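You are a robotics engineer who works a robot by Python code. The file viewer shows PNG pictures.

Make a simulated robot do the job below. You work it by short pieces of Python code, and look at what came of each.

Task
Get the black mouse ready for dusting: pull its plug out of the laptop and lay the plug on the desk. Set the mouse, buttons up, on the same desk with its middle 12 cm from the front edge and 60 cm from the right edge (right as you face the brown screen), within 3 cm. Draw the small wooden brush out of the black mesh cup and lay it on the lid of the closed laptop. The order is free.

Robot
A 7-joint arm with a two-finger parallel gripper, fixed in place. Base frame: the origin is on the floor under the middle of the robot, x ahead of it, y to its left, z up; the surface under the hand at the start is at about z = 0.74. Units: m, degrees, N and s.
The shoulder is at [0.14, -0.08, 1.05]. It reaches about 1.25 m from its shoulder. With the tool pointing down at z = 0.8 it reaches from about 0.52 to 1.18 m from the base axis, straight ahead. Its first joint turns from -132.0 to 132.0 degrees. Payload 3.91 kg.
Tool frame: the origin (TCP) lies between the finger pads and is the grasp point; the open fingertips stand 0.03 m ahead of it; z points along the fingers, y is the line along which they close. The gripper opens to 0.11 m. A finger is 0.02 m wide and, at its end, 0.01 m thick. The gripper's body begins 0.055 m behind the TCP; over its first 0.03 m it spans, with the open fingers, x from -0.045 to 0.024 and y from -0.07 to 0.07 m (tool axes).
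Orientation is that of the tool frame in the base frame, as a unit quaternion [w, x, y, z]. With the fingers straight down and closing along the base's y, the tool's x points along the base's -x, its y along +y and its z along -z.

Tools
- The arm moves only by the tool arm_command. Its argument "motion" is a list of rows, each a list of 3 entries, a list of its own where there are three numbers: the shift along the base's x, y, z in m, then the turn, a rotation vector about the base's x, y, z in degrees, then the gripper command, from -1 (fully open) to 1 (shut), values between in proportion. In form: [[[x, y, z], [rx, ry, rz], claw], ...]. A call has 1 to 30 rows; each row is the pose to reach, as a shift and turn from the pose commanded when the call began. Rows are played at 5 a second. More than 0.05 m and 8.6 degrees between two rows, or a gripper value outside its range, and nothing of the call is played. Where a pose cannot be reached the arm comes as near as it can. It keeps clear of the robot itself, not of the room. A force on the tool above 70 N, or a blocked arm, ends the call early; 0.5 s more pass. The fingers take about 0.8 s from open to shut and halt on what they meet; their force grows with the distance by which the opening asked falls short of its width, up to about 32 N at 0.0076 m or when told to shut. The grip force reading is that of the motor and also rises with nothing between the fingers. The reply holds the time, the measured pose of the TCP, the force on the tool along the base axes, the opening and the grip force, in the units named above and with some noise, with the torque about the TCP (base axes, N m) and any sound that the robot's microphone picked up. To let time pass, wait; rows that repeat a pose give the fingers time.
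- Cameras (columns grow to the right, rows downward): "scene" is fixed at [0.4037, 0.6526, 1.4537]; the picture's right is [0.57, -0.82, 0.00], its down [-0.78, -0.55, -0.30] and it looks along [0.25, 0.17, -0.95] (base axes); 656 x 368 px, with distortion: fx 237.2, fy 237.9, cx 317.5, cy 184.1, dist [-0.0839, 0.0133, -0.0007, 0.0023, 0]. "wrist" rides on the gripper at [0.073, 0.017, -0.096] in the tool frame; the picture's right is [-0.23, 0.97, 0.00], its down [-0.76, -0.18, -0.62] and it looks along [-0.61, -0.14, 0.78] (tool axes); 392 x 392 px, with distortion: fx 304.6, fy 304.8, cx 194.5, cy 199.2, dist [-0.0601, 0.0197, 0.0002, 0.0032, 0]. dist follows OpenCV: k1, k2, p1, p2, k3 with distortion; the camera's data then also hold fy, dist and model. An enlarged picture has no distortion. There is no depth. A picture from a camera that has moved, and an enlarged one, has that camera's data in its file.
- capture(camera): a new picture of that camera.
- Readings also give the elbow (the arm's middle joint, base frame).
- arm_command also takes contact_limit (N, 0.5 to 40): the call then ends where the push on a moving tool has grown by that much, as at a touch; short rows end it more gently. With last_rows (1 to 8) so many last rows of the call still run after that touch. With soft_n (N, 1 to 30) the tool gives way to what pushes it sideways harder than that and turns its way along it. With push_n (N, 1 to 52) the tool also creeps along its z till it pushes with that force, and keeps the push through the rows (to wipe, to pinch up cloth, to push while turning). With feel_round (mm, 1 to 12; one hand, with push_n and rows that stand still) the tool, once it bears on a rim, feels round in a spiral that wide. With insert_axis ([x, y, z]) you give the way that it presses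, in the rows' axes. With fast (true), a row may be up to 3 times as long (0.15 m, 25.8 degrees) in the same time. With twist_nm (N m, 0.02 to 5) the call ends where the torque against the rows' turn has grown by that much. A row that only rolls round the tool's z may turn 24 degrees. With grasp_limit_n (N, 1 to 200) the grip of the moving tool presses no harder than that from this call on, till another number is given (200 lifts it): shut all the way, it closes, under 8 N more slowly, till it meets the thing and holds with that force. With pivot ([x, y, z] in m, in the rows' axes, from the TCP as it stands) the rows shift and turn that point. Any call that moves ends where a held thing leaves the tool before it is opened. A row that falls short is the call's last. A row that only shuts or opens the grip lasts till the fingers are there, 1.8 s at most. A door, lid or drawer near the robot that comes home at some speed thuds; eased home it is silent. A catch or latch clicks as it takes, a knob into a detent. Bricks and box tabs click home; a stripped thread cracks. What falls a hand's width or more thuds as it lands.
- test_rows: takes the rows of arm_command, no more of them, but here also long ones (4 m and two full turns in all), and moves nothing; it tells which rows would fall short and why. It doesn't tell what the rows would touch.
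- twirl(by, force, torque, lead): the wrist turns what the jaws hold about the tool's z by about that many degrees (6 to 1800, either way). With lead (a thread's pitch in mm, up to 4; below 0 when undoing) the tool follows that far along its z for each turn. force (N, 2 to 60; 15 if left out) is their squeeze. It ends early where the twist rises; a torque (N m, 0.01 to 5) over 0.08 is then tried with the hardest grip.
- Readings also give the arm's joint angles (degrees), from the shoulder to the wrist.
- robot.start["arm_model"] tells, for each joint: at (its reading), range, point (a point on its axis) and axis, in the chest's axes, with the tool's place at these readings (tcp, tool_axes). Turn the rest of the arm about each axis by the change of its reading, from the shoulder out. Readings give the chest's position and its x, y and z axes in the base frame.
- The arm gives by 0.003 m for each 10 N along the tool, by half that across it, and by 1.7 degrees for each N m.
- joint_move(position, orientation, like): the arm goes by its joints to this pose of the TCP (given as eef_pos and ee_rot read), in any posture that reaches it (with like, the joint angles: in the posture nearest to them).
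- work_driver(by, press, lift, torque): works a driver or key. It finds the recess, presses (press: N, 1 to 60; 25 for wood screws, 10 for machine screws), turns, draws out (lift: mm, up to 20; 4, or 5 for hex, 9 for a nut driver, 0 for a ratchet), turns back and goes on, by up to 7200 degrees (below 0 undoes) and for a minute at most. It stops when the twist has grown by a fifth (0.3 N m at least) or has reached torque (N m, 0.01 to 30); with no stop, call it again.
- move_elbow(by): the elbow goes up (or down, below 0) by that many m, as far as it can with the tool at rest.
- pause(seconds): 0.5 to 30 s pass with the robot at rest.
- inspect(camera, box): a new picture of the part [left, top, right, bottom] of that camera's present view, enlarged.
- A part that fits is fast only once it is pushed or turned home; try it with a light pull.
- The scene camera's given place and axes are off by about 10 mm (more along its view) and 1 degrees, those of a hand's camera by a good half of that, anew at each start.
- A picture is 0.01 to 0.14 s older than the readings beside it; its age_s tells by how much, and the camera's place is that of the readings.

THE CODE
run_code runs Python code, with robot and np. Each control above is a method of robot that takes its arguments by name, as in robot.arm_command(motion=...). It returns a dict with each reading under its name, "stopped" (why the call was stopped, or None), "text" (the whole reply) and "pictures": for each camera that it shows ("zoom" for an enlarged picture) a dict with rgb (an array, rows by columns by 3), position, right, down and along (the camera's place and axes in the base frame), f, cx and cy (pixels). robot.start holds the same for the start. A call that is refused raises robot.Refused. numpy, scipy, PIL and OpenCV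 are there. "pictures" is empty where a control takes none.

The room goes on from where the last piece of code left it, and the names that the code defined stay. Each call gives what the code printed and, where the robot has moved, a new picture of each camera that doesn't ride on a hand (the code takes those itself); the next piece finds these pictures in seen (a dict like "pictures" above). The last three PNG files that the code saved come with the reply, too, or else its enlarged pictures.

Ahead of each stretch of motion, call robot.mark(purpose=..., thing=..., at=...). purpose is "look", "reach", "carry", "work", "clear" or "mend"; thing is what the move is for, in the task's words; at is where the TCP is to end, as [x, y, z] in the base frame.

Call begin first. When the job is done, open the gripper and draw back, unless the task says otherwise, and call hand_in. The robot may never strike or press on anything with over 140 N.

Request:
begin()

```text
The code runs in /workdir/runs/start0.
time_s: 0.0
eef_pos: [0.1949, 0.5711, 1.03]
ee_rot: [0.001, 0.0, 1.0, 0.001]
ft_force: [0.4, 0.0, -0.2]
torque: [-0.01, -0.01, -0.01]
finger_gap: 0.1101
grip_force: 0.0
joint angles: [-79.9, 22.7, 6.4, 108.9, -3.3, 48.6, 87.9]
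elbow: [0.1788, 0.1652, 1.533]
chest position: [0.1409, -0.0003, 1.0511]
chest axes: [[1.0, 0.0004, 0.0], [-0.0004, 1.0, 0.0], [0.0, 0.0, 1.0]]
at 0 s; pictures: scene
```

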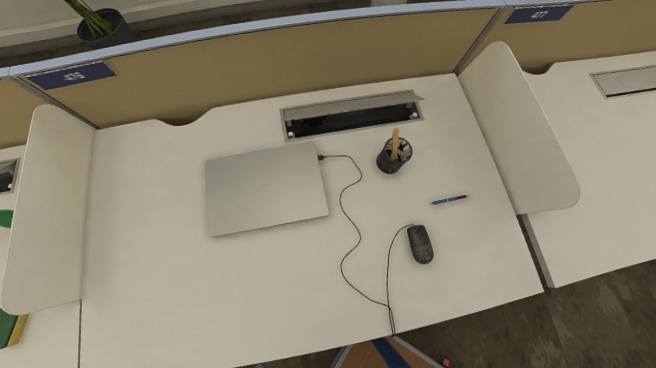

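```python
from PIL import Image
import cv2
s=robot.start
for k,v in s.items():
    if k!='pictures': print(k,v)
for c,p in s['pictures'].items():
    print(c,{k:v for k,v in p.items() if k!='rgb'})
r=robot.capture(camera='wrist')
print({k:v for k,v in r['pictures']['wrist'].items() if k!='rgb'})
Image.fromarray(r['pictures']['wrist']['rgb']).save('w0.png')
z=robot.inspect(camera='scene',box=[290,110,450,200]); zA=z['pictures']['zoom']
print({k:v for k,v in zA.items() if k!='rgb'},zA['rgb'].shape)
Image.fromarray(zA['rgb']).save('zA.png')
z=robot.inspect(camera='scene',box=[320,190,560,350]); zB=z['pictures']['zoom']
Image.fromarray(zB['rgb']).save('zB.png')
```

```text
stopped None
text time_s: 0.0
eef_pos: [0.1949, 0.5711, 1.03]
ee_rot: [0.001, 0.0, 1.0, 0.001]
ft_force: [0.4, 0.0, -0.2]
torque: [-0.01, -0.01, -0.01]
finger_gap: 0.1101
grip_force: 0.0
joint angles: [-79.9, 22.7, 6.4, 108.9, -3.3, 48.6, 87.9]
elbow: [0.1788, 0.1652, 1.533]
chest position: [0.1409, -0.0003, 1.0511]
chest axes: [[1.0, 0.0004, 0.0], [-0.0004, 1.0, 0.0], [0.0, 0.0, 1.0]]
time_s 0.0
eef_pos [0.1949, 0.5711, 1.03]
ee_rot [0.001, 0.0, 1.0, 0.001]
ft_force [0.4, 0.0, -0.2]
torque [-0.01, -0.01, -0.01]
finger_gap 0.1101
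grip_force 0.0
joint angles [-79.9, 22.7, 6.4, 108.9, -3.3, 48.6, 87.9]
elbow [0.1788, 0.1652, 1.533]
chest position [0.1409, -0.0003, 1.0511]
chest axes [[1.0, 0.0004, 0.0], [-0.0004, 1.0, 0.0], [0.0, 0.0, 1.0]]
arm_model {'at': [-79.91, 22.67, 6.38, 108.88, -3.28, 48.56, 87.94], 'range': [[-129.0, 129.0], [-84.0, 118.0], [-147.0, 147.0], [2.0, 147.0], [-164.0, 164.0], [-115.0, 115.0], [-172.0, 172.0]], 'point': [[0.0, -0.08, -0.1698], [0.0, -0.08, 0.0002], [0.0109, -0.0185, 0.1499], [0.0388, 0.1662, 0.4822], [0.0466, 0.3153, 0.4099], [0.0557, 0.5699, 0.1856], [0.0557, 0.57, 0.1156]], 'axis': [[0.0, 0.0, -1.0], [-0.9845, 0.1752, 0.0], [0.0675, 0.3794, 0.9228], [-0.9964, 0.0732, 0.0428], [0.0267, 0.7499, -0.661], [-0.9994, 0.0355, -0.0001], [0.0002, 0.0011, -1.0]], 'slides': [False, False, False, False, False, False, False], 'tcp': [0.0557, 0.5701, -0.0194], 'tool_axes': [[-1.0, -0.0004, -0.0002], [-0.0005, 1.0, 0.0011], [0.0002, 0.0011, -1.0]]}
scene {'position': array([0.4037, 0.6526, 1.4537]), 'right': array([ 0.5732, -0.8194,  0.    ]), 'down': array([-0.7819, -0.547 , -0.2992]), 'along': array([ 0.2452,  0.1715, -0.9542]), 'f': 237.2, 'cx': 317.5, 'cy': 184.1, 'fy': 237.9, 'dist': array([-0.0839,  0.0133, -0.0007,  0.0023,  0.    ]), 'model': 'radial', 'age_s': 0.023}
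wrist {'position': array([0.1237, 0.5879, 1.125 ]), 'right': array([0.2273, 0.9738, 0.0018]), 'down': array([ 0.7608, -0.1787,  0.624 ]), 'along': array([ 0.608 , -0.1404, -0.7814]), 'f': 304.6, 'cx': 194.5, 'cy': 199.2, 'fy': 304.8, 'dist': array([-0.0601,  0.0197,  0.0002,  0.0032,  0.    ]), 'model': 'radial', 'age_s': 0.022}
{'position': array([0.1237, 0.5879, 1.125 ]), 'right': array([0.2273, 0.9738, 0.0018]), 'down': array([ 0.7608, -0.1787,  0.624 ]), 'along': array([ 0.608 , -0.1404, -0.7814]), 'f': 304.6, 'cx': 194.5, 'cy': 199.2, 'fy': 304.8, 'dist': array([-0.0601,  0.0197,  0.0002,  0.0032,  0.    ]), 'model': 'radial', 'age_s': 0.022}
{'position': array([0.4037, 0.6526, 1.4537]), 'right': array([ 0.5732, -0.8194,  0.    ]), 'down': array([-0.7819, -0.547 , -0.2992]), 'along': array([ 0.2452,  0.1715, -0.9542]), 'f': 947.2, 'cx': 111.1, 'cy': 306.0, 'age_s': 0.023} (373, 656, 3)
at 0 s; pictures: w0.png, zA.png, zB.png
```

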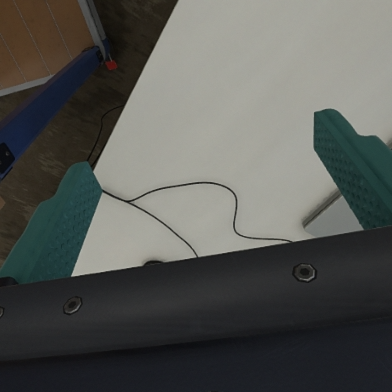

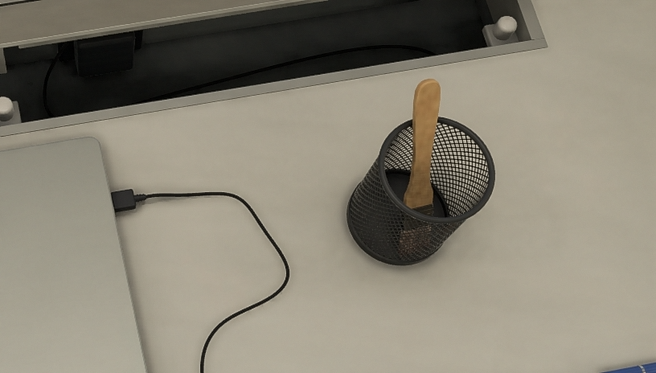

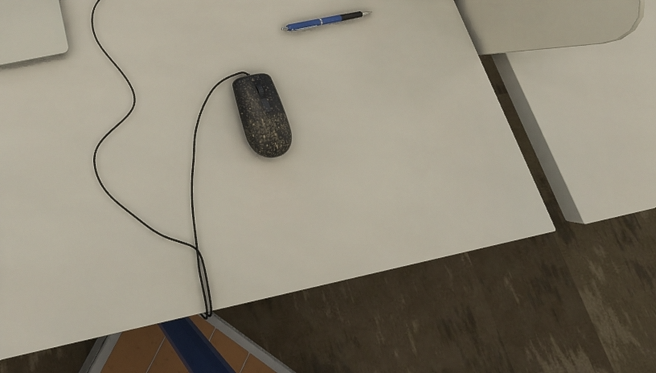

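```python
from scipy.spatial.transform import Rotation as Rot
def ray(p,u,v):
    fy=p.get('fy',p['f'])
    if 'dist' in p and p['dist'] is not None:
        K=np.array([[p['f'],0,p['cx']],[0,fy,p['cy']],[0,0,1]])
        x,y=cv2.undistortPointsIter(np.array([[[u,v]]],float),K,np.array(p['dist'],float),None,None,(3,100,1e-9))[0,0]
    else:
        x,y=(u-p['cx'])/p['f'],(v-p['cy'])/fy
    d=x*np.array(p['right'])+y*np.array(p['down'])+np.array(p['along'])
    return np.array(p['position']),d/np.linalg.norm(d)
def unp(p,u,v,z=0.74):
    o,d=ray(p,u,v); return o+d*(z-o[2])/d[2]
def proj(p,P):
    P=np.atleast_2d(P)-np.array(p['position'])
    x=P@np.array(p['right']);y=P@np.array(p['down']);z=P@np.array(p['along'])
    x=x/z;y=y/z
    if 'dist' in p and p['dist'] is not None:
        k1,k2,p1,p2,k3=p['dist'];r2=x*x+y*y
        f=1+k1*r2+k2*r2**2+k3*r2**3
        x,y=x*f+2*p1*x*y+p2*(r2+2*x*x),y*f+p1*(r2+2*y*y)+2*p2*x*y
    return np.stack([p['f']*x+p['cx'],p.get('fy',p['f'])*y+p['cy']],-1)
def tri(*obs):
    A=np.zeros((3,3));b=np.zeros(3)
    rs=[ray(*o) for o in obs]
    for o,d in rs:
        M=np.eye(3)-np.outer(d,d);A+=M;b+=M@o
    P=np.linalg.solve(A,b)
    return P,[np.linalg.norm(np.cross(P-o,d)) for o,d in rs]
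def zoom(cam,box,name=None):
    p=robot.inspect(camera=cam,box=[int(b) for b in box])['pictures']['zoom']
    if name: Image.fromarray(p['rgb']).save(name)
    return p
np.set_printoptions(precision=4,suppress=True)
S0=robot.capture(camera='scene')['pictures']['scene']
for n,(u,v) in dict(FR=(543,291),Fmid=(393,334),Fl=(240,367),BR=(455,74),BL=(97,129),L2=(79,367),lap1=(205,160),lap2=(316,142),lap3=(329,215),lap4=(209,237),plug=(321,157),mouse=(420,244),cup=(390,163)).items():
    print(n,unp(S0,u,v))
print(unp(zB,555,231),unp(zB,0,359),unp(zB,455,0),unp(zB,205,314))
zC=zoom('scene',[295,135,365,175],'zC.png')
zD=zoom('scene',[350,120,450,180],'zD.png')
zE=zoom('scene',[370,215,470,275],'zE.png')
```

```text
FR [0.6977 0.0408 0.74  ]
Fmid [0.3545 0.368  0.74  ]
Fl [0.049  0.6586 0.74  ]
BR [1.2573 0.6005 0.74  ]
BL [0.2906 1.5771 0.74  ]
L2 [-0.2434  1.0253  0.74  ]
lap1 [0.4406 1.1364 0.74  ]
lap2 [0.7048 0.8694 0.74  ]
lap3 [0.5268 0.6961 0.74  ]
lap4 [0.2625 0.9537 0.74  ]
plug [0.6696 0.8246 0.74  ]
mouse [0.609  0.4245 0.74  ]
cup [0.7817 0.6282 0.74  ]
[0.6969 0.0384 0.74  ] [0.1635 0.5518 0.74  ] [0.9256 0.2628 0.74  ] [0.3499 0.369  0.74  ]
at 0 s; pictures: zC.png, zD.png, zE.png
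```

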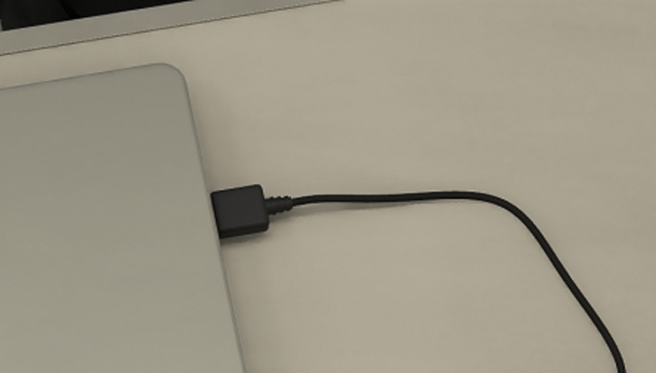

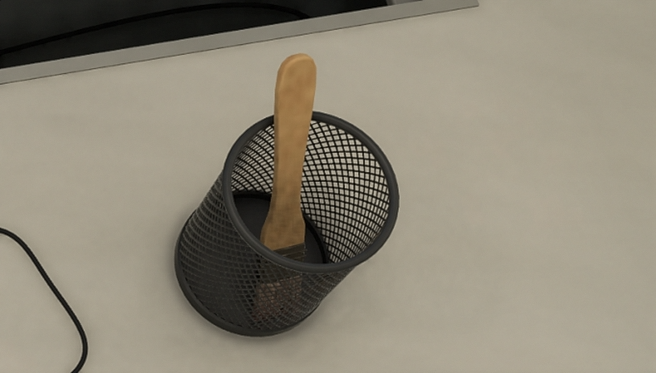

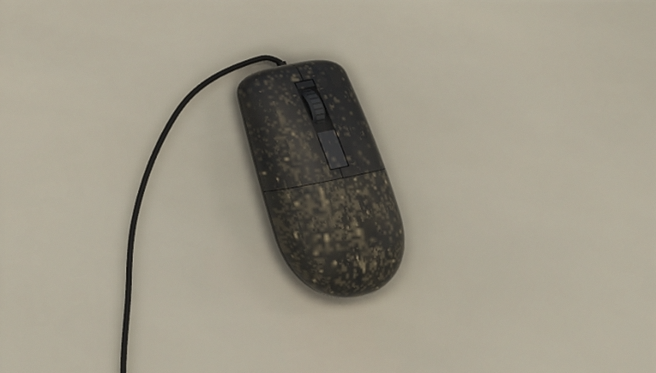

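```python
O=np.array([0.697,0.039,0]);A=np.array([-0.7205,0.6935,0]);B=np.array([0.6935,0.7205,0]);Z=np.array([0,0,1.])
def D(a,b,z=0.74): return O+a*A+b*B+z*Z
def toD(P): P=np.array(P); return np.array([(P-O)@A,(P-O)@B,P[2]])
def ortho(p,a0,a1,b0,b1,z=0.74,res=0.001,grid=0.1):
    aa=np.arange(a1,a0,-res);bb=np.arange(b1,b0,-res)
    AA,BB=np.meshgrid(aa,bb)
    P=O+AA.reshape(-1,1)*A+BB.reshape(-1,1)*B+z*Z
    uv=proj(p,P).astype(np.float32)
    rel=P-p['position'];bad=(rel@p['along'])/np.linalg.norm(rel,axis=1)<0.42
    uv[bad]=-10
    uv=uv.reshape(AA.shape+(2,))
    im=cv2.remap(p['rgb'],uv[...,0],uv[...,1],cv2.INTER_CUBIC).copy()
    if grid:
        for a in np.arange(np.ceil(a0/grid),a1/grid)*grid:
            x=int(round((a1-a)/res));cv2.line(im,(x,0),(x,im.shape[0]),(255,80,80),1);cv2.putText(im,'%.2f'%a,(x+2,12),0,0.4,(255,0,0),1)
        for b in np.arange(np.ceil(b0/grid),b1/grid)*grid:
            y=int(round((b1-b)/res));cv2.line(im,(0,y),(im.shape[1],y),(255,80,80),1);cv2.putText(im,'%.2f'%b,(2,y-2),0,0.4,(255,0,0),1)
    return im
W0=robot.capture(camera='wrist')['pictures']['wrist']
Image.fromarray(ortho(S0,-0.1,1.1,-0.1,0.85)).save('o1.png')
Image.fromarray(ortho(W0,-0.1,1.1,-0.1,0.85)).save('o2.png')
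zW=zoom('wrist',[70,100,370,290],'zW.png')
```

```text
at 0 s; pictures: o1.png, o2.png, zW.png
```

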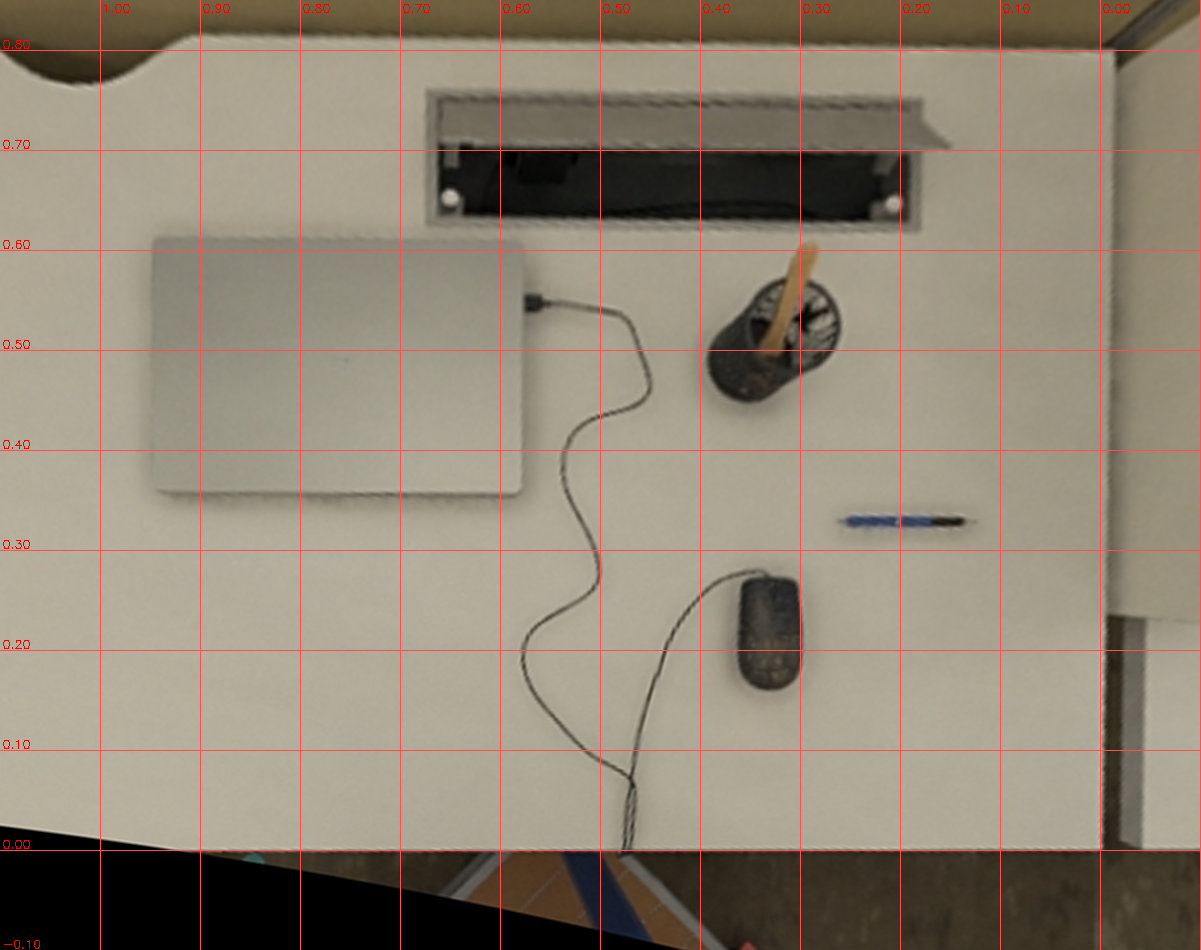

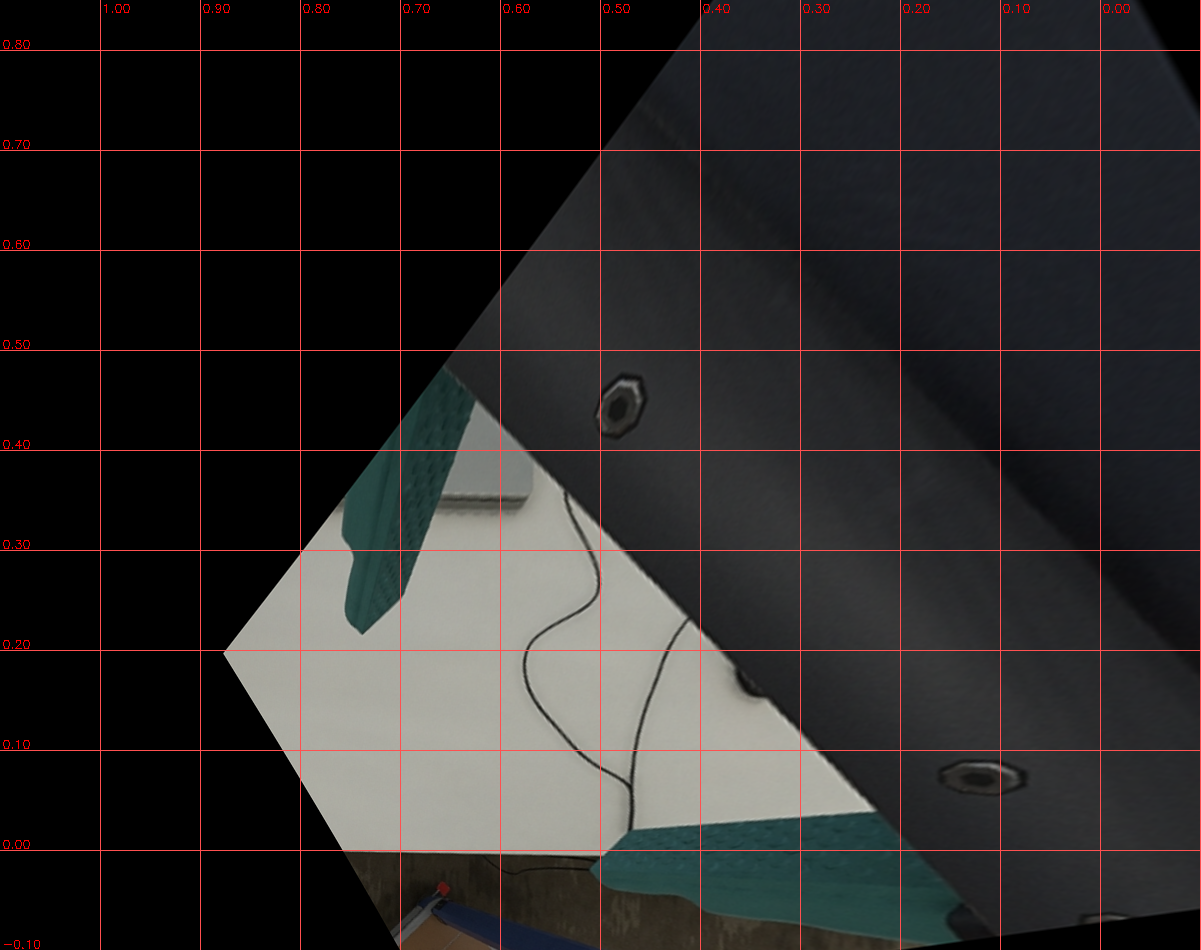

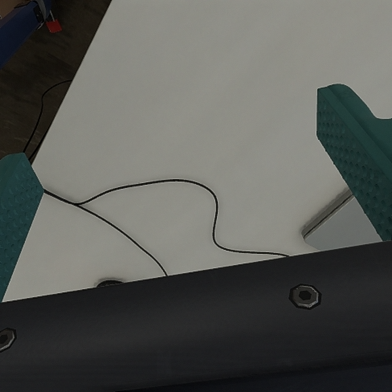

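```python
from scipy.spatial.transform import Slerp
from scipy.interpolate import PchipInterpolator
def q2R(q): return Rot.from_quat([q[1],q[2],q[3],q[0]])
def frame(x,z):
    z=np.array(z,float);z/=np.linalg.norm(z);x=np.array(x,float);x=x-(x@z)*z;x/=np.linalg.norm(x)
    return Rot.from_matrix(np.stack([x,np.cross(z,x),z],1))
def claw(gap): return float(np.clip(1-2*gap/0.11,-1,1))
st=dict(p=np.array(s['eef_pos']),R=q2R(s['ee_rot']),g=-1.0,last=s)
def plan(wps,v=0.04,w=7.0,nmin=2,ease=True):
    # wps: list of (pos,R,g); smooth path through them
    P=[st['p']]+[np.array(x[0],float) for x in wps];R=[st['R']]+[x[1] for x in wps];G=[st['g']]+[x[2] for x in wps]
    d=[max(np.linalg.norm(P[i+1]-P[i])/v,np.degrees((R[i+1]*R[i].inv()).magnitude())/w,0.2) for i in range(len(wps))]
    T=np.r_[0,np.cumsum(d)]
    fp=PchipInterpolator(T,np.array(P));fr=Slerp(T,Rot.concatenate(R))
    n=max(nmin,int(np.ceil(T[-1]))+(1 if ease else 0))
    while True:
        wt=np.ones(n)
        if ease and n>=4: wt[0]=0.5;wt[-1]=0.35;wt[-2]=0.75
        ts=np.clip(np.cumsum(wt)/wt.sum()*T[-1],0,T[-1])
        pp=fp(np.r_[0,ts]);rr=fr(np.r_[0,ts])
        if np.linalg.norm(np.diff(pp,axis=0),axis=1).max()<0.049 and np.degrees((rr[1:]*rr[:-1].inv()).magnitude()).max()<8.4: break
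        n+=1
    return [[(fp(t)-st['p']).tolist(),(fr(t)*st['R'].inv()).as_rotvec(degrees=True).tolist(),float(np.interp(t,T,G))] for t in ts]
def show(r):
    print('t',r['time_s'],'pos',r['eef_pos'],'desk',toD(r['eef_pos']),'rot',r['ee_rot'],'F',r['ft_force'],'T',r['torque'],'gap',r['finger_gap'],'gf',r['grip_force'],'stop',r['stopped']);print('  q',r['joint angles'])
    for l in r['text'].splitlines():
        if not l.startswith(('time_s','eef_pos','ee_rot','ft_force','torque','finger_gap','grip_force','joint angles','elbow','chest')): print('  >',l)
def play(rows,**kw):
    r=robot.arm_command(motion=rows,**kw)
    pc=st['p']+np.array(rows[-1][0]);Rc=Rot.from_rotvec(rows[-1][1],degrees=True)*st['R']
    if r['stopped'] or np.linalg.norm(pc-np.array(r['eef_pos']))>0.006:
        print('** using measured pose; commanded was',pc)
        pc=np.array(r['eef_pos']);Rc=q2R(r['ee_rot'])
    st.update(p=pc,R=Rc,g=rows[-1][2],last=r);show(r);return r
def go(wps,v=0.04,w=7.0,nmin=2,ease=True,**kw):
    rows=plan(wps,v,w,nmin,ease);assert len(rows)<=30,len(rows)
    return play(rows,**kw)
def test(wps):
    rows=[[(np.array(p)-st['p']).tolist(),(R*st['R'].inv()).as_rotvec(degrees=True).tolist(),g] for p,R,g in wps]
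    print(robot.test_rows(motion=rows)['text'])
for uv in [(211,192),(263,184),(268,222),(218,231),(293,203)]: print(toD(unp(zC,*uv,0.752)))
for uv in [(186,80),(245,372)]: print('lap',toD(unp(zC,*uv,0.756)))
Rp=frame(A,-Z)
test([(D(0.565,0.535,0.85),Rp,0),(D(0.565,0.535,0.772),Rp,0),(D(0.52,0.535,0.772),Rp,0)])
zP=zoom('scene',[308,147,338,167],'zP.png')
```

```text
[0.5758 0.5491 0.752 ]
[0.5575 0.5486 0.752 ]
[0.5587 0.5343 0.752 ]
[0.5762 0.5343 0.752 ]
[0.5487 0.5396 0.752 ]
lap [0.5765 0.591  0.756 ]
lap [0.5776 0.4806 0.756 ]
every row is in reach
at 0 s; pictures: scene, zP.png
```

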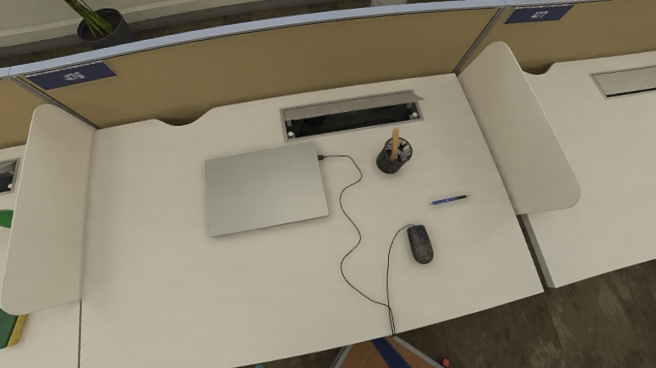

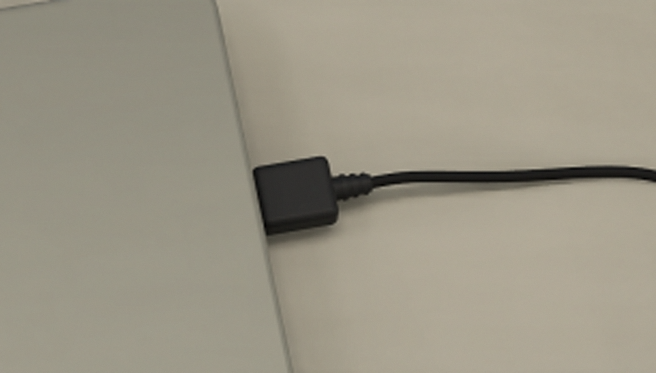

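```python
robot.mark(purpose='reach',thing="the mouse's plug",at=D(0.562,0.535,0.773).tolist())
r=go([(D(0.575,0.46,0.92),Rp,claw(0.045)),(D(0.560,0.533,0.86),Rp,claw(0.045))],v=0.045)
def wrist(name,sc=2):
    p=robot.capture(camera='wrist')['pictures']['wrist']
    Image.fromarray(p['rgb']).resize((392*sc,392*sc),Image.BICUBIC).save(name);return p
W1=wrist('w1.png')
uv=proj(W1,D(0.562,0.535,0.75))[0];print(uv)
W1z=zoom('wrist',[uv[0]-40,uv[1]-40,uv[0]+40,uv[1]+40]);Image.fromarray(W1z['rgb']).resize((784,784),Image.BICUBIC).save('w1z.png')
```

```text
t 3.6 pos [0.6634, 0.8106, 0.8599] desk [0.5593 0.5326 0.8599] rot [0.0, 0.371, 0.928, 0.0] F [-0.1, 0.0, 0.1] T [-0.01, 0.01, -0.01] gap 0.0449 gf 0.1 stop None
  q [-60.6, 76.6, -5.3, 26.1, 5.3, 77.4, 101.9]
  > joints allow a turn about the tool's z of: [70.0, -280.0]
[197.3993  91.2633]
at 4 s; pictures: scene, w1.png, w1z.png
```

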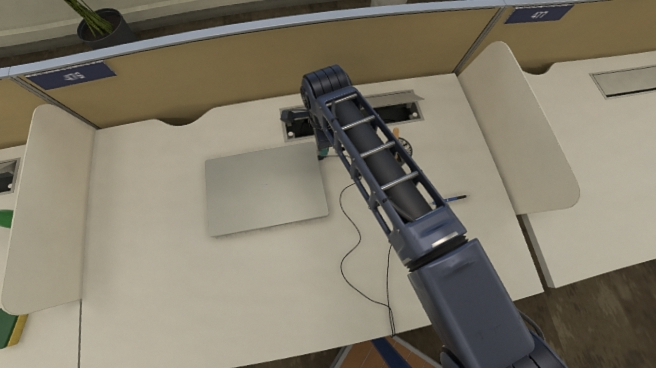

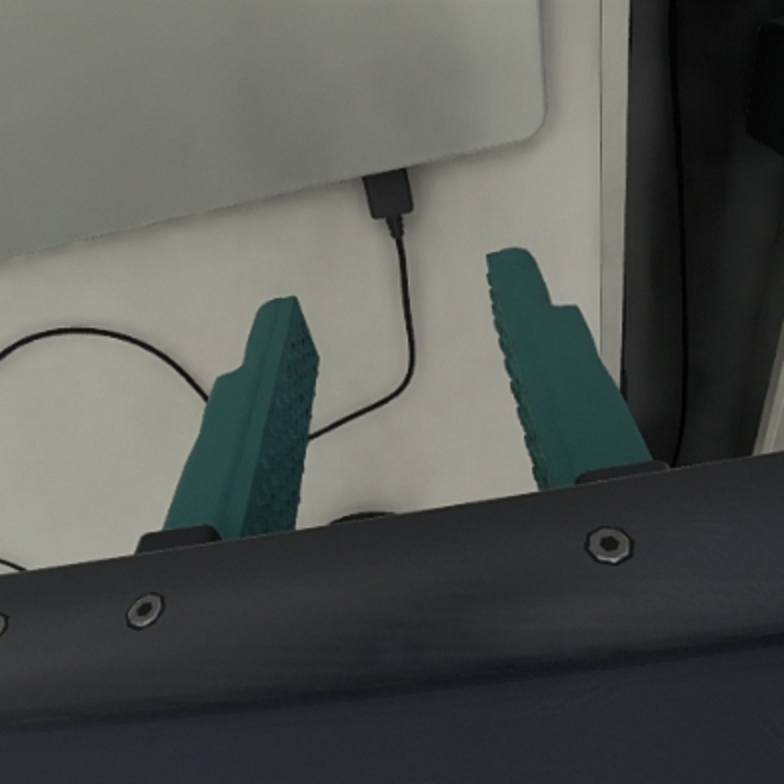

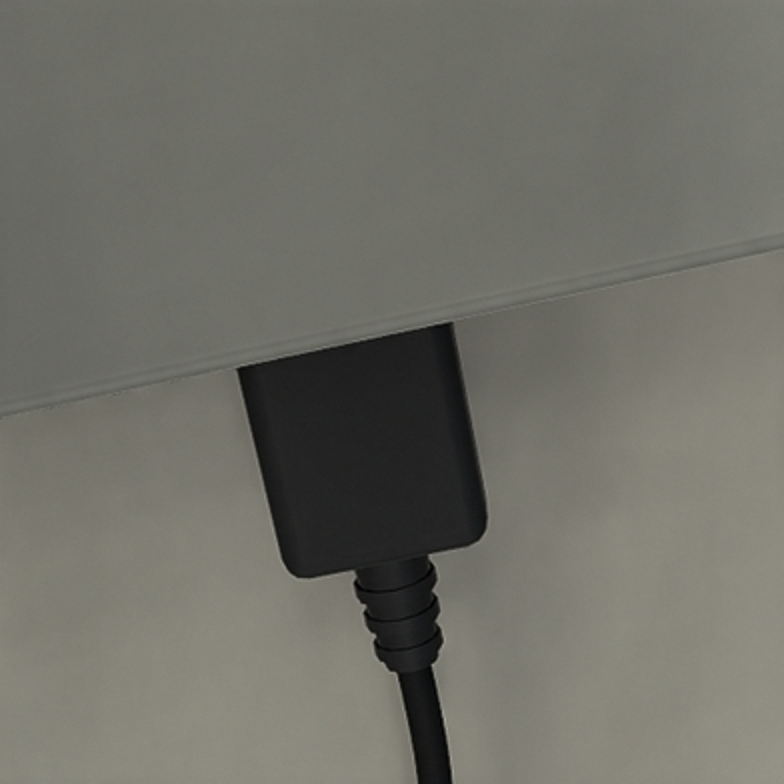

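```python
for uv in [(238,367),(452,323),(285,578),(488,540),(415,668)]: print(toD(unp(W1z,uv[0]/2-.25,uv[1]/2-.25,0.751)))
for uv in [(0,258),(362,177),(520,141)]: print('lap',toD(unp(W1,uv[0]/2-.25,uv[1]/2-.25,0.756)))
def toolray(p,r,u,v):
    o,d=ray(p,u,v);R=q2R(r['ee_rot']);return R.inv().apply(o-np.array(r['eef_pos'])),R.inv().apply(d)
for uv,y in [((296,296),-0.0225),((319,358),-0.0225),((486,255),0.0225)]:
    o,d=toolray(W1,st['last'],uv[0]/2-.25,uv[1]/2-.25);print('fing y',o+d*(y-o[1])/d[1],'z',o+d*(0.03-o[2])/d[2])
for uv,y in [((88,161),-0.055),((102,189),-0.055),((314,112),0.055),((314,148),0.055)]:
    o,d=toolray(W0,s,*uv);print('open y',o+d*(y-o[1])/d[1],'z',o+d*(0.03-o[2])/d[2])
P,e=tri((W1z,415/2,668/2),(zP,372,183));print(toD(P),e)
Image.fromarray(ortho(W1,0.35,0.75,0.35,0.7,res=0.0005,grid=0.05)).save('o2.png')
Image.fromarray(ortho(zA,0.35,0.75,0.35,0.7,res=0.0005,grid=0.05)).save('o1.png')
zG=zoom('scene',[265,60,385,170],'zG.png')
```

```text
[0.567  0.5248 0.751 ]
[0.5666 0.5399 0.751 ]
[0.5515 0.5243 0.751 ]
[0.551  0.5393 0.751 ]
[0.5426 0.532  0.751 ]
lap [0.5715 0.3894 0.756 ]
lap [0.5685 0.5252 0.756 ]
lap [0.5684 0.5769 0.756 ]
fing y [ 0.0059 -0.0225  0.0361] z [ 0.009  -0.0207  0.03  ]
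fing y [-0.0131 -0.0225  0.0361] z [-0.0092 -0.0207  0.03  ]
fing y [0.0226 0.0225 0.0027] z [0.009  0.0241 0.03  ]
open y [ 0.0044 -0.055   0.0385] z [ 0.0086 -0.0504  0.03  ]
open y [-0.0137 -0.055   0.038 ] z [-0.0086 -0.0507  0.03  ]
open y [0.0097 0.055  0.029 ] z [0.0092 0.0553 0.03  ]
open y [-0.0081  0.055   0.0287] z [-0.0089  0.0554  0.03  ]
[0.5505 0.5332 0.7679] [np.float64(0.0006194850057482507), np.float64(0.000619485005748153)]
at 4 s; pictures: o2.png, o1.png, zG.png
```

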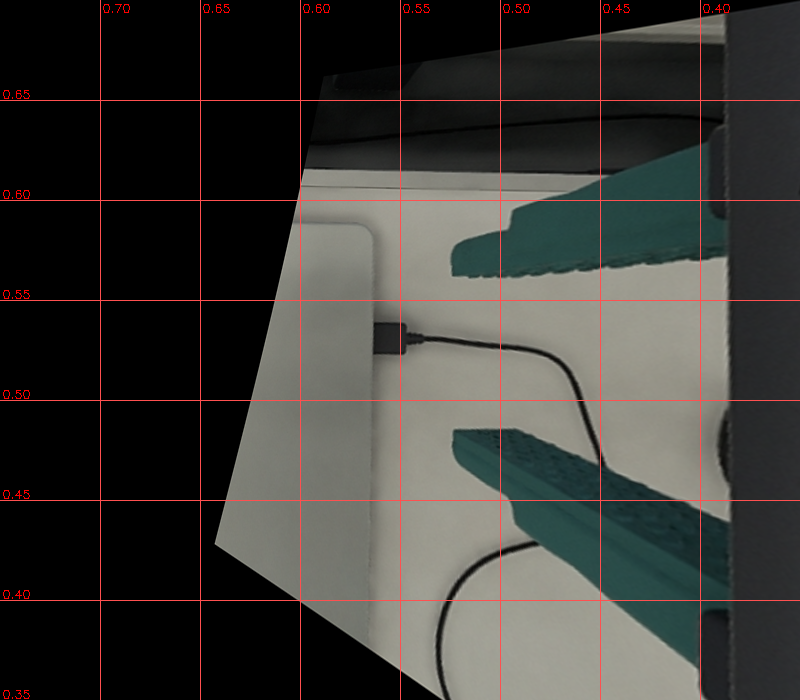

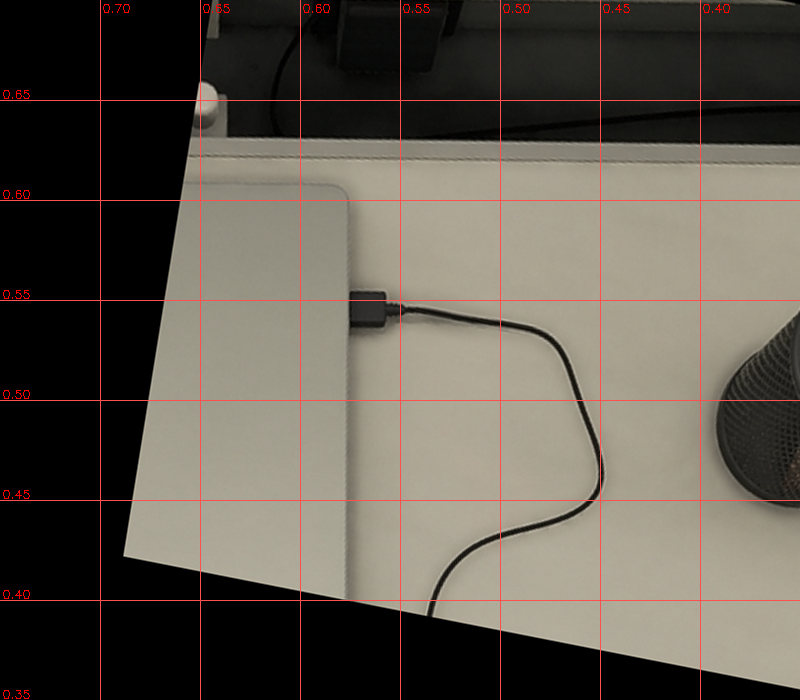

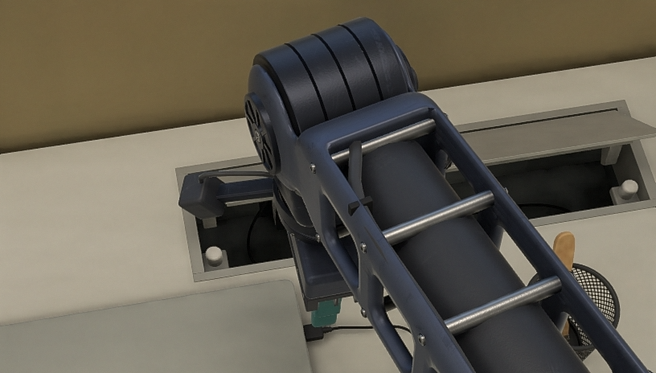

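```python
A2=A+0.016*B;A2/=np.linalg.norm(A2);B2=np.cross(A2,Z);print(B2)
Rp=frame(A2,-Z)
r=go([(D(0.557,0.5305,0.797),Rp,claw(0.036))],v=0.03)
W2=wrist('w2.png')
uv=proj(W2,D(0.558,0.532,0.75))[0];print(uv)
W2z=zoom('wrist',[uv[0]-65,uv[1]-55,uv[0]+65,uv[1]+75]);Image.fromarray(W2z['rgb']).resize((784,784),Image.BICUBIC).save('w2z.png')
```

```text
[ 0.7049  0.7093 -0.    ]
t 4.8 pos [0.6651, 0.805, 0.7972] desk [0.5542 0.5298 0.7972] rot [0.0, 0.378, 0.926, 0.0] F [-0.2, 0.0, 0.1] T [-0.01, -0.01, 0.01] gap 0.0371 gf 0.1 stop None
  q [-60.6, 79.4, -5.3, 27.7, 5.5, 73.0, 102.5]
  > joints allow a turn about the tool's z of: [70.0, -280.0]
[194.7859 135.5548]
at 5 s; pictures: scene, w2.png, w2z.png
```

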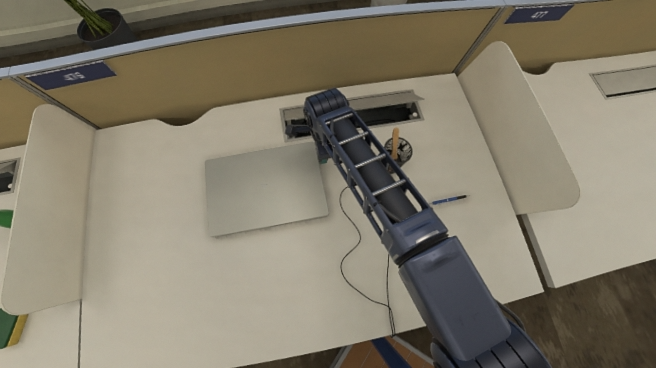

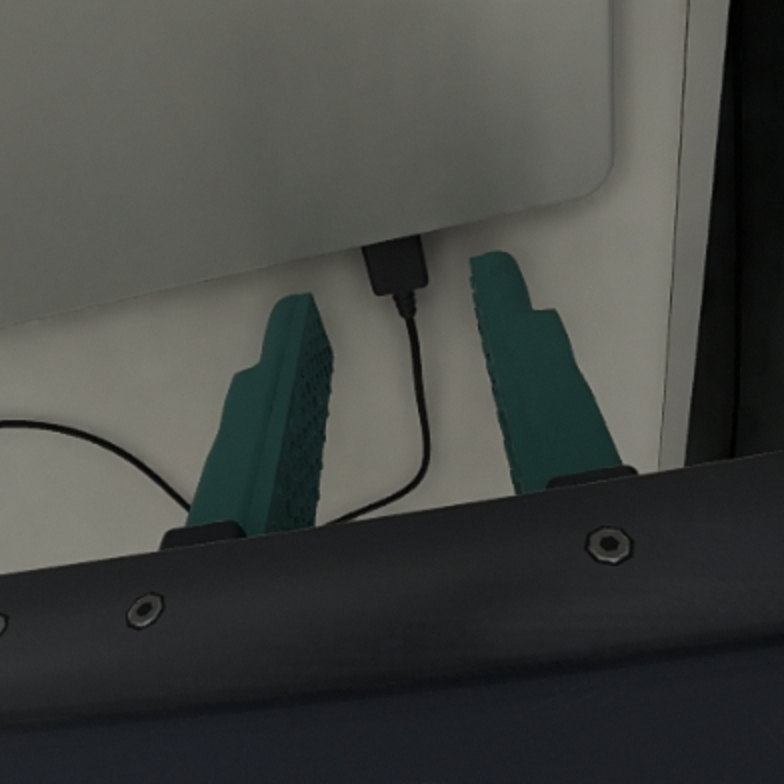

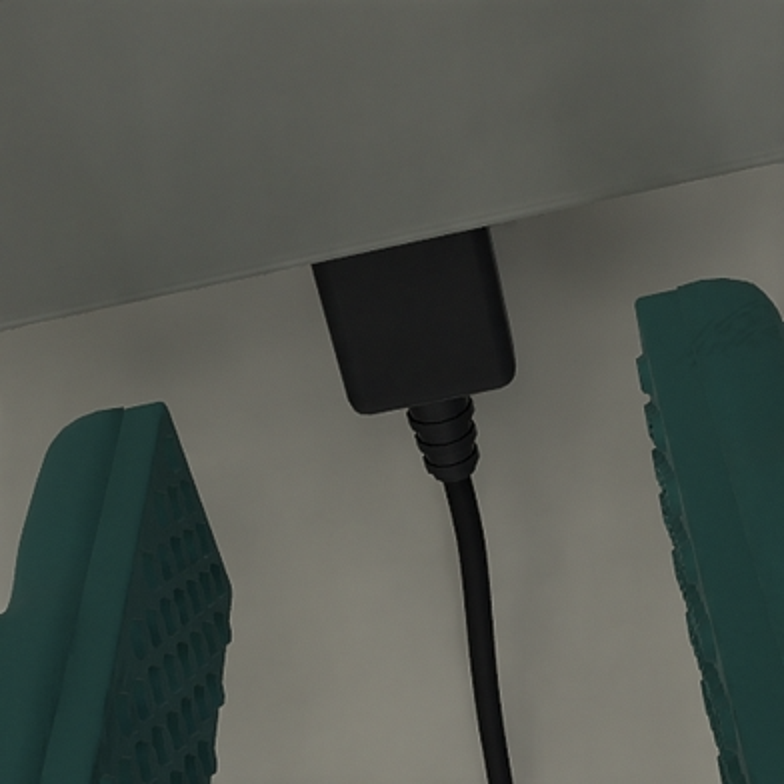

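```python
h=lambda u,v:(u/2-.25,v/2-.25)
for a_,b_ in [((415,668),(457,479)),((390,562),(438,401)),((345,345),(400,246))]:
    P,e=tri((W1z,*h(*a_)),(W2z,*h(*b_)));print(toD(P),e)
P,e=tri((W1,*h(538,132)),(W2,*h(603,185)));print('lap corner',toD(P),e)
P,e=tri((W1,*h(403,391)),(W2,*h(415,486)));print('cable bend',toD(P),e)
for uv in [(312,264),(488,227),(355,415),(516,385),(457,479)]: print(toD(unp(W2z,*h(*uv),0.751)))
for uv in [(0,329),(400,246),(783,162)]: print('lap',toD(unp(W2z,*h(*uv),0.756)))
r=robot.capture(camera='wrist');print(r['text'])
```

```text
[0.5385 0.5321 0.7417] [np.float64(0.0008895323117982782), np.float64(0.0008895323117985287)]
[0.5473 0.5322 0.742 ] [np.float64(0.0009620725913771472), np.float64(0.0009620725913771485)]
[0.5659 0.5331 0.7487] [np.float64(0.000940408205001039), np.float64(0.0009404082050009023)]
lap corner [0.572  0.5827 0.7604] [np.float64(0.0009654602022701028), np.float64(0.0009654602022703263)]
cable bend [0.4605 0.5172 0.7325] [np.float64(0.0008805378909928465), np.float64(0.0008805378909926649)]
[0.5669 0.5268 0.751 ]
[0.5666 0.5417 0.751 ]
[0.5524 0.5267 0.751 ]
[0.5519 0.5411 0.751 ]
[0.5439 0.534  0.751 ]
lap [0.5697 0.5011 0.756 ]
lap [0.5689 0.5348 0.756 ]
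lap [0.5686 0.5652 0.756 ]
taken
at 5 s; pictures: none, as the robot has not moved
```

```python
g=st['g'];dxy=0.002*A+0.002*B
rows=[[(dxy*f+Z*dz).tolist(),[0,0,0],g] for f,dz in [(0.4,-0.005),(0.8,-0.010),(1,-0.015),(1,-0.019),(1,-0.022),(1,-0.024),(1,-0.0255)]]
r=play(rows,contact_limit=3)
W3=wrist('w3.png')
W3z=zoom('wrist',[130,90,270,230]);Image.fromarray(W3z['rgb']).resize((784,784),Image.BICUBIC).save('w3z.png')
zG=zoom('scene',[295,135,365,175],'zG.png')
```

```text
t 6.7 pos [0.6645, 0.8093, 0.7725] desk [0.5576 0.5325 0.7725] rot [0.0, 0.378, 0.926, 0.001] F [0.1, 0.3, -0.1] T [0.02, -0.02, -0.02] gap 0.0371 gf 0.1 stop None
  q [-60.6, 82.3, -5.3, 24.6, 5.5, 73.3, 102.8]
  > joints allow a turn about the tool's z of: [70.0, -280.0]
at 7 s; pictures: scene, w3.png, w3z.png, zG.png
```

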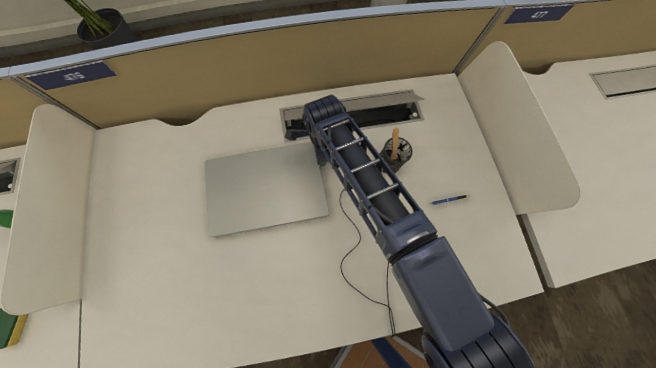

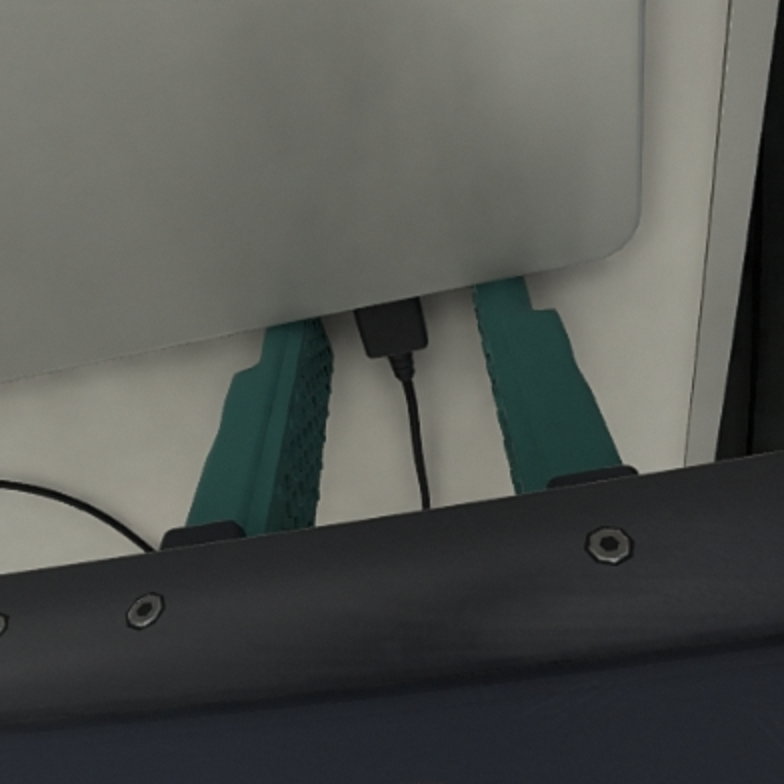

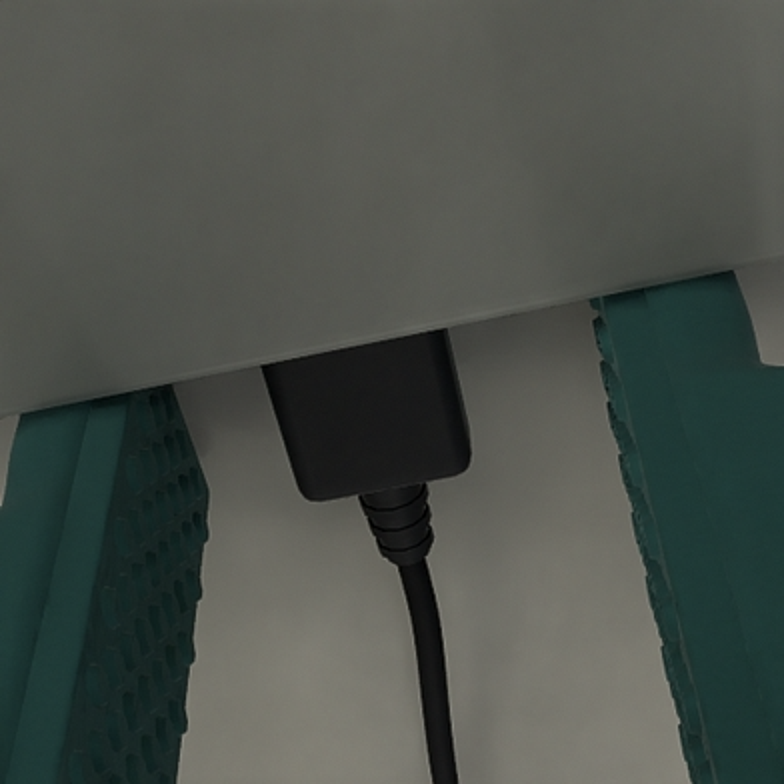

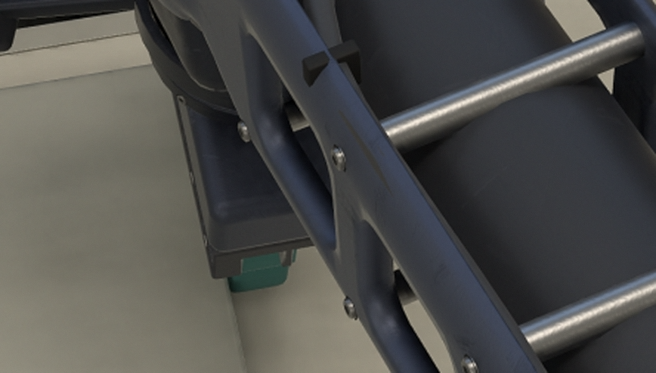

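```python
for obs in [[(W1z,*h(415,668)),(W2z,*h(457,479)),(W3z,*h(411,564))],[(W1z,*h(390,562)),(W2z,*h(438,401)),(W3z,*h(391,488))]]:
    P,e=tri(*obs);print(toD(P),e);P,e=tri(obs[0],obs[2]);print(toD(P),e)
for uv in [(261,365),(447,328),(305,502),(471,471)]:
    print(toD(unp(W3z,*h(*uv),0.751)),toD(unp(W3z,*h(*uv),0.745)))
for uv in [(209,490),(598,318)]: print('finger',toD(unp(W3z,*h(*uv),0.7425)))
```

```text
[0.5394 0.5326 0.7437] [np.float64(0.001218334169221077), np.float64(0.000604636661434592), np.float64(0.0006737254377122639)]
[0.5393 0.5324 0.7437] [np.float64(0.0009367536364977671), np.float64(0.0009367536364975478)]
[0.548  0.5327 0.7438] [np.float64(0.0013225744147583604), np.float64(0.0006310520898890091), np.float64(0.0007343674662940303)]
[0.5479 0.5324 0.7438] [np.float64(0.0010219912362221112), np.float64(0.0010219912362219234)]
[0.5663 0.5272 0.751 ] [0.563  0.5259 0.745 ]
[0.5661 0.542  0.751 ] [0.5627 0.5416 0.745 ]
[0.5529 0.5271 0.751 ] [0.5489 0.5259 0.745 ]
[0.5526 0.5412 0.751 ] [0.5486 0.5407 0.745 ]
finger [0.5505 0.5174 0.7425]
finger [0.5593 0.5537 0.7425]
at 7 s; pictures: none, as the robot has not moved
```

```python
d=(-0.0015*B-0.001*Z).tolist()
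r=play([[d,[0,0,0],claw(0.024)],[d,[0,0,0],1.0]])
W4=wrist('w4.png')
```

```text
t 7.6 pos [0.6623, 0.8094, 0.7717] desk [0.5593 0.531  0.7717] rot [0.0, 0.383, 0.924, -0.001] F [-1.3, -2.8, -0.7] T [-0.04, 0.03, 0.05] gap 0.0146 gf 31.2 stop None
  q [-60.6, 82.0, -5.3, 25.3, 5.6, 72.9, 103.2]
  > joints allow a turn about the tool's z of: [70.0, -280.0]
at 8 s; pictures: scene, w4.png
```

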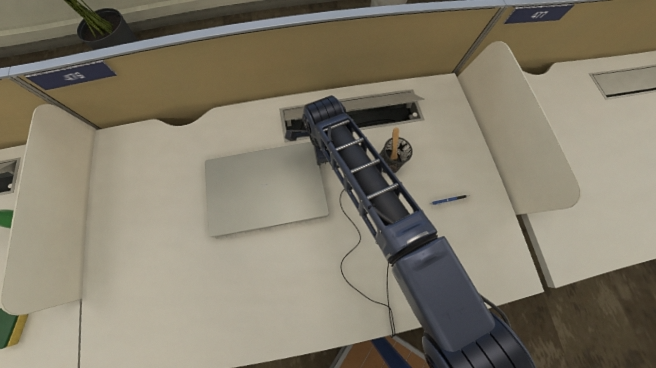

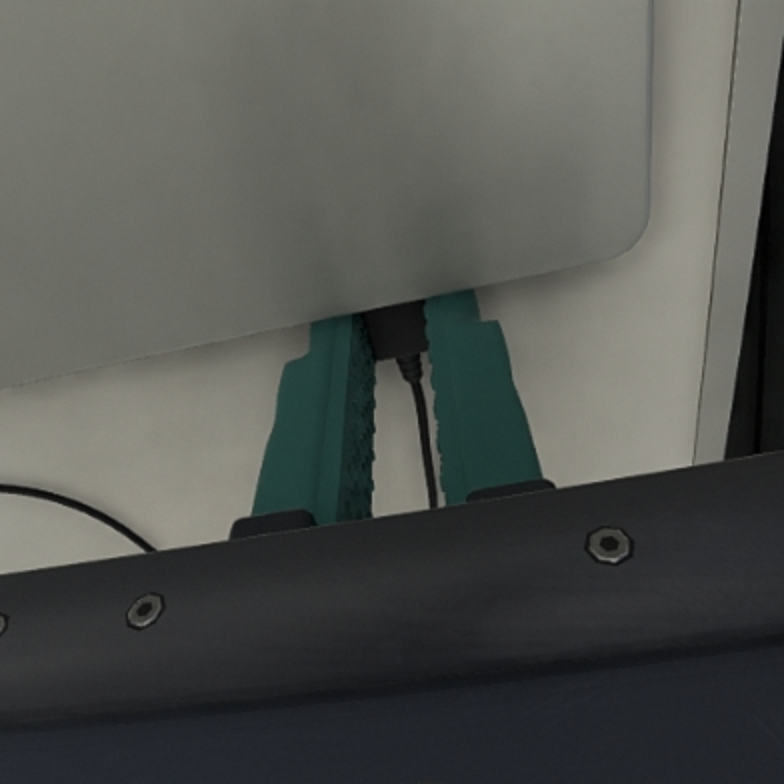

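```python
robot.mark(purpose='work',thing="the mouse's plug",at=(st['p']-0.03*A2).tolist())
r=play([[(-A2*d).tolist(),[0,0,0],1.0] for d in [0.002,0.005,0.009,0.013,0.018,0.024,0.03]])
W5=wrist('w5.png')
print(toD(unp(W5,100,100,0.756)))
Image.fromarray(ortho(W5,0.45,0.65,0.45,0.62,z=0.756,res=0.00025,grid=0.02)).save('o2.png')
```

```text
t 9.4 pos [0.6842, 0.7874, 0.7714] desk [0.5282 0.5303 0.7714] rot [0.0, 0.384, 0.923, 0.0] F [0.7, 0.6, 0.2] T [0.0, 0.01, -0.01] gap 0.0146 gf 31.9 stop None
  q [-59.2, 79.5, -5.3, 30.6, 5.6, 70.0, 101.4]
  > joints allow a turn about the tool's z of: [70.0, -280.0]
  > heard: pop
[0.5691 0.5055 0.756 ]
at 9 s; pictures: scene, w5.png, o2.png
```

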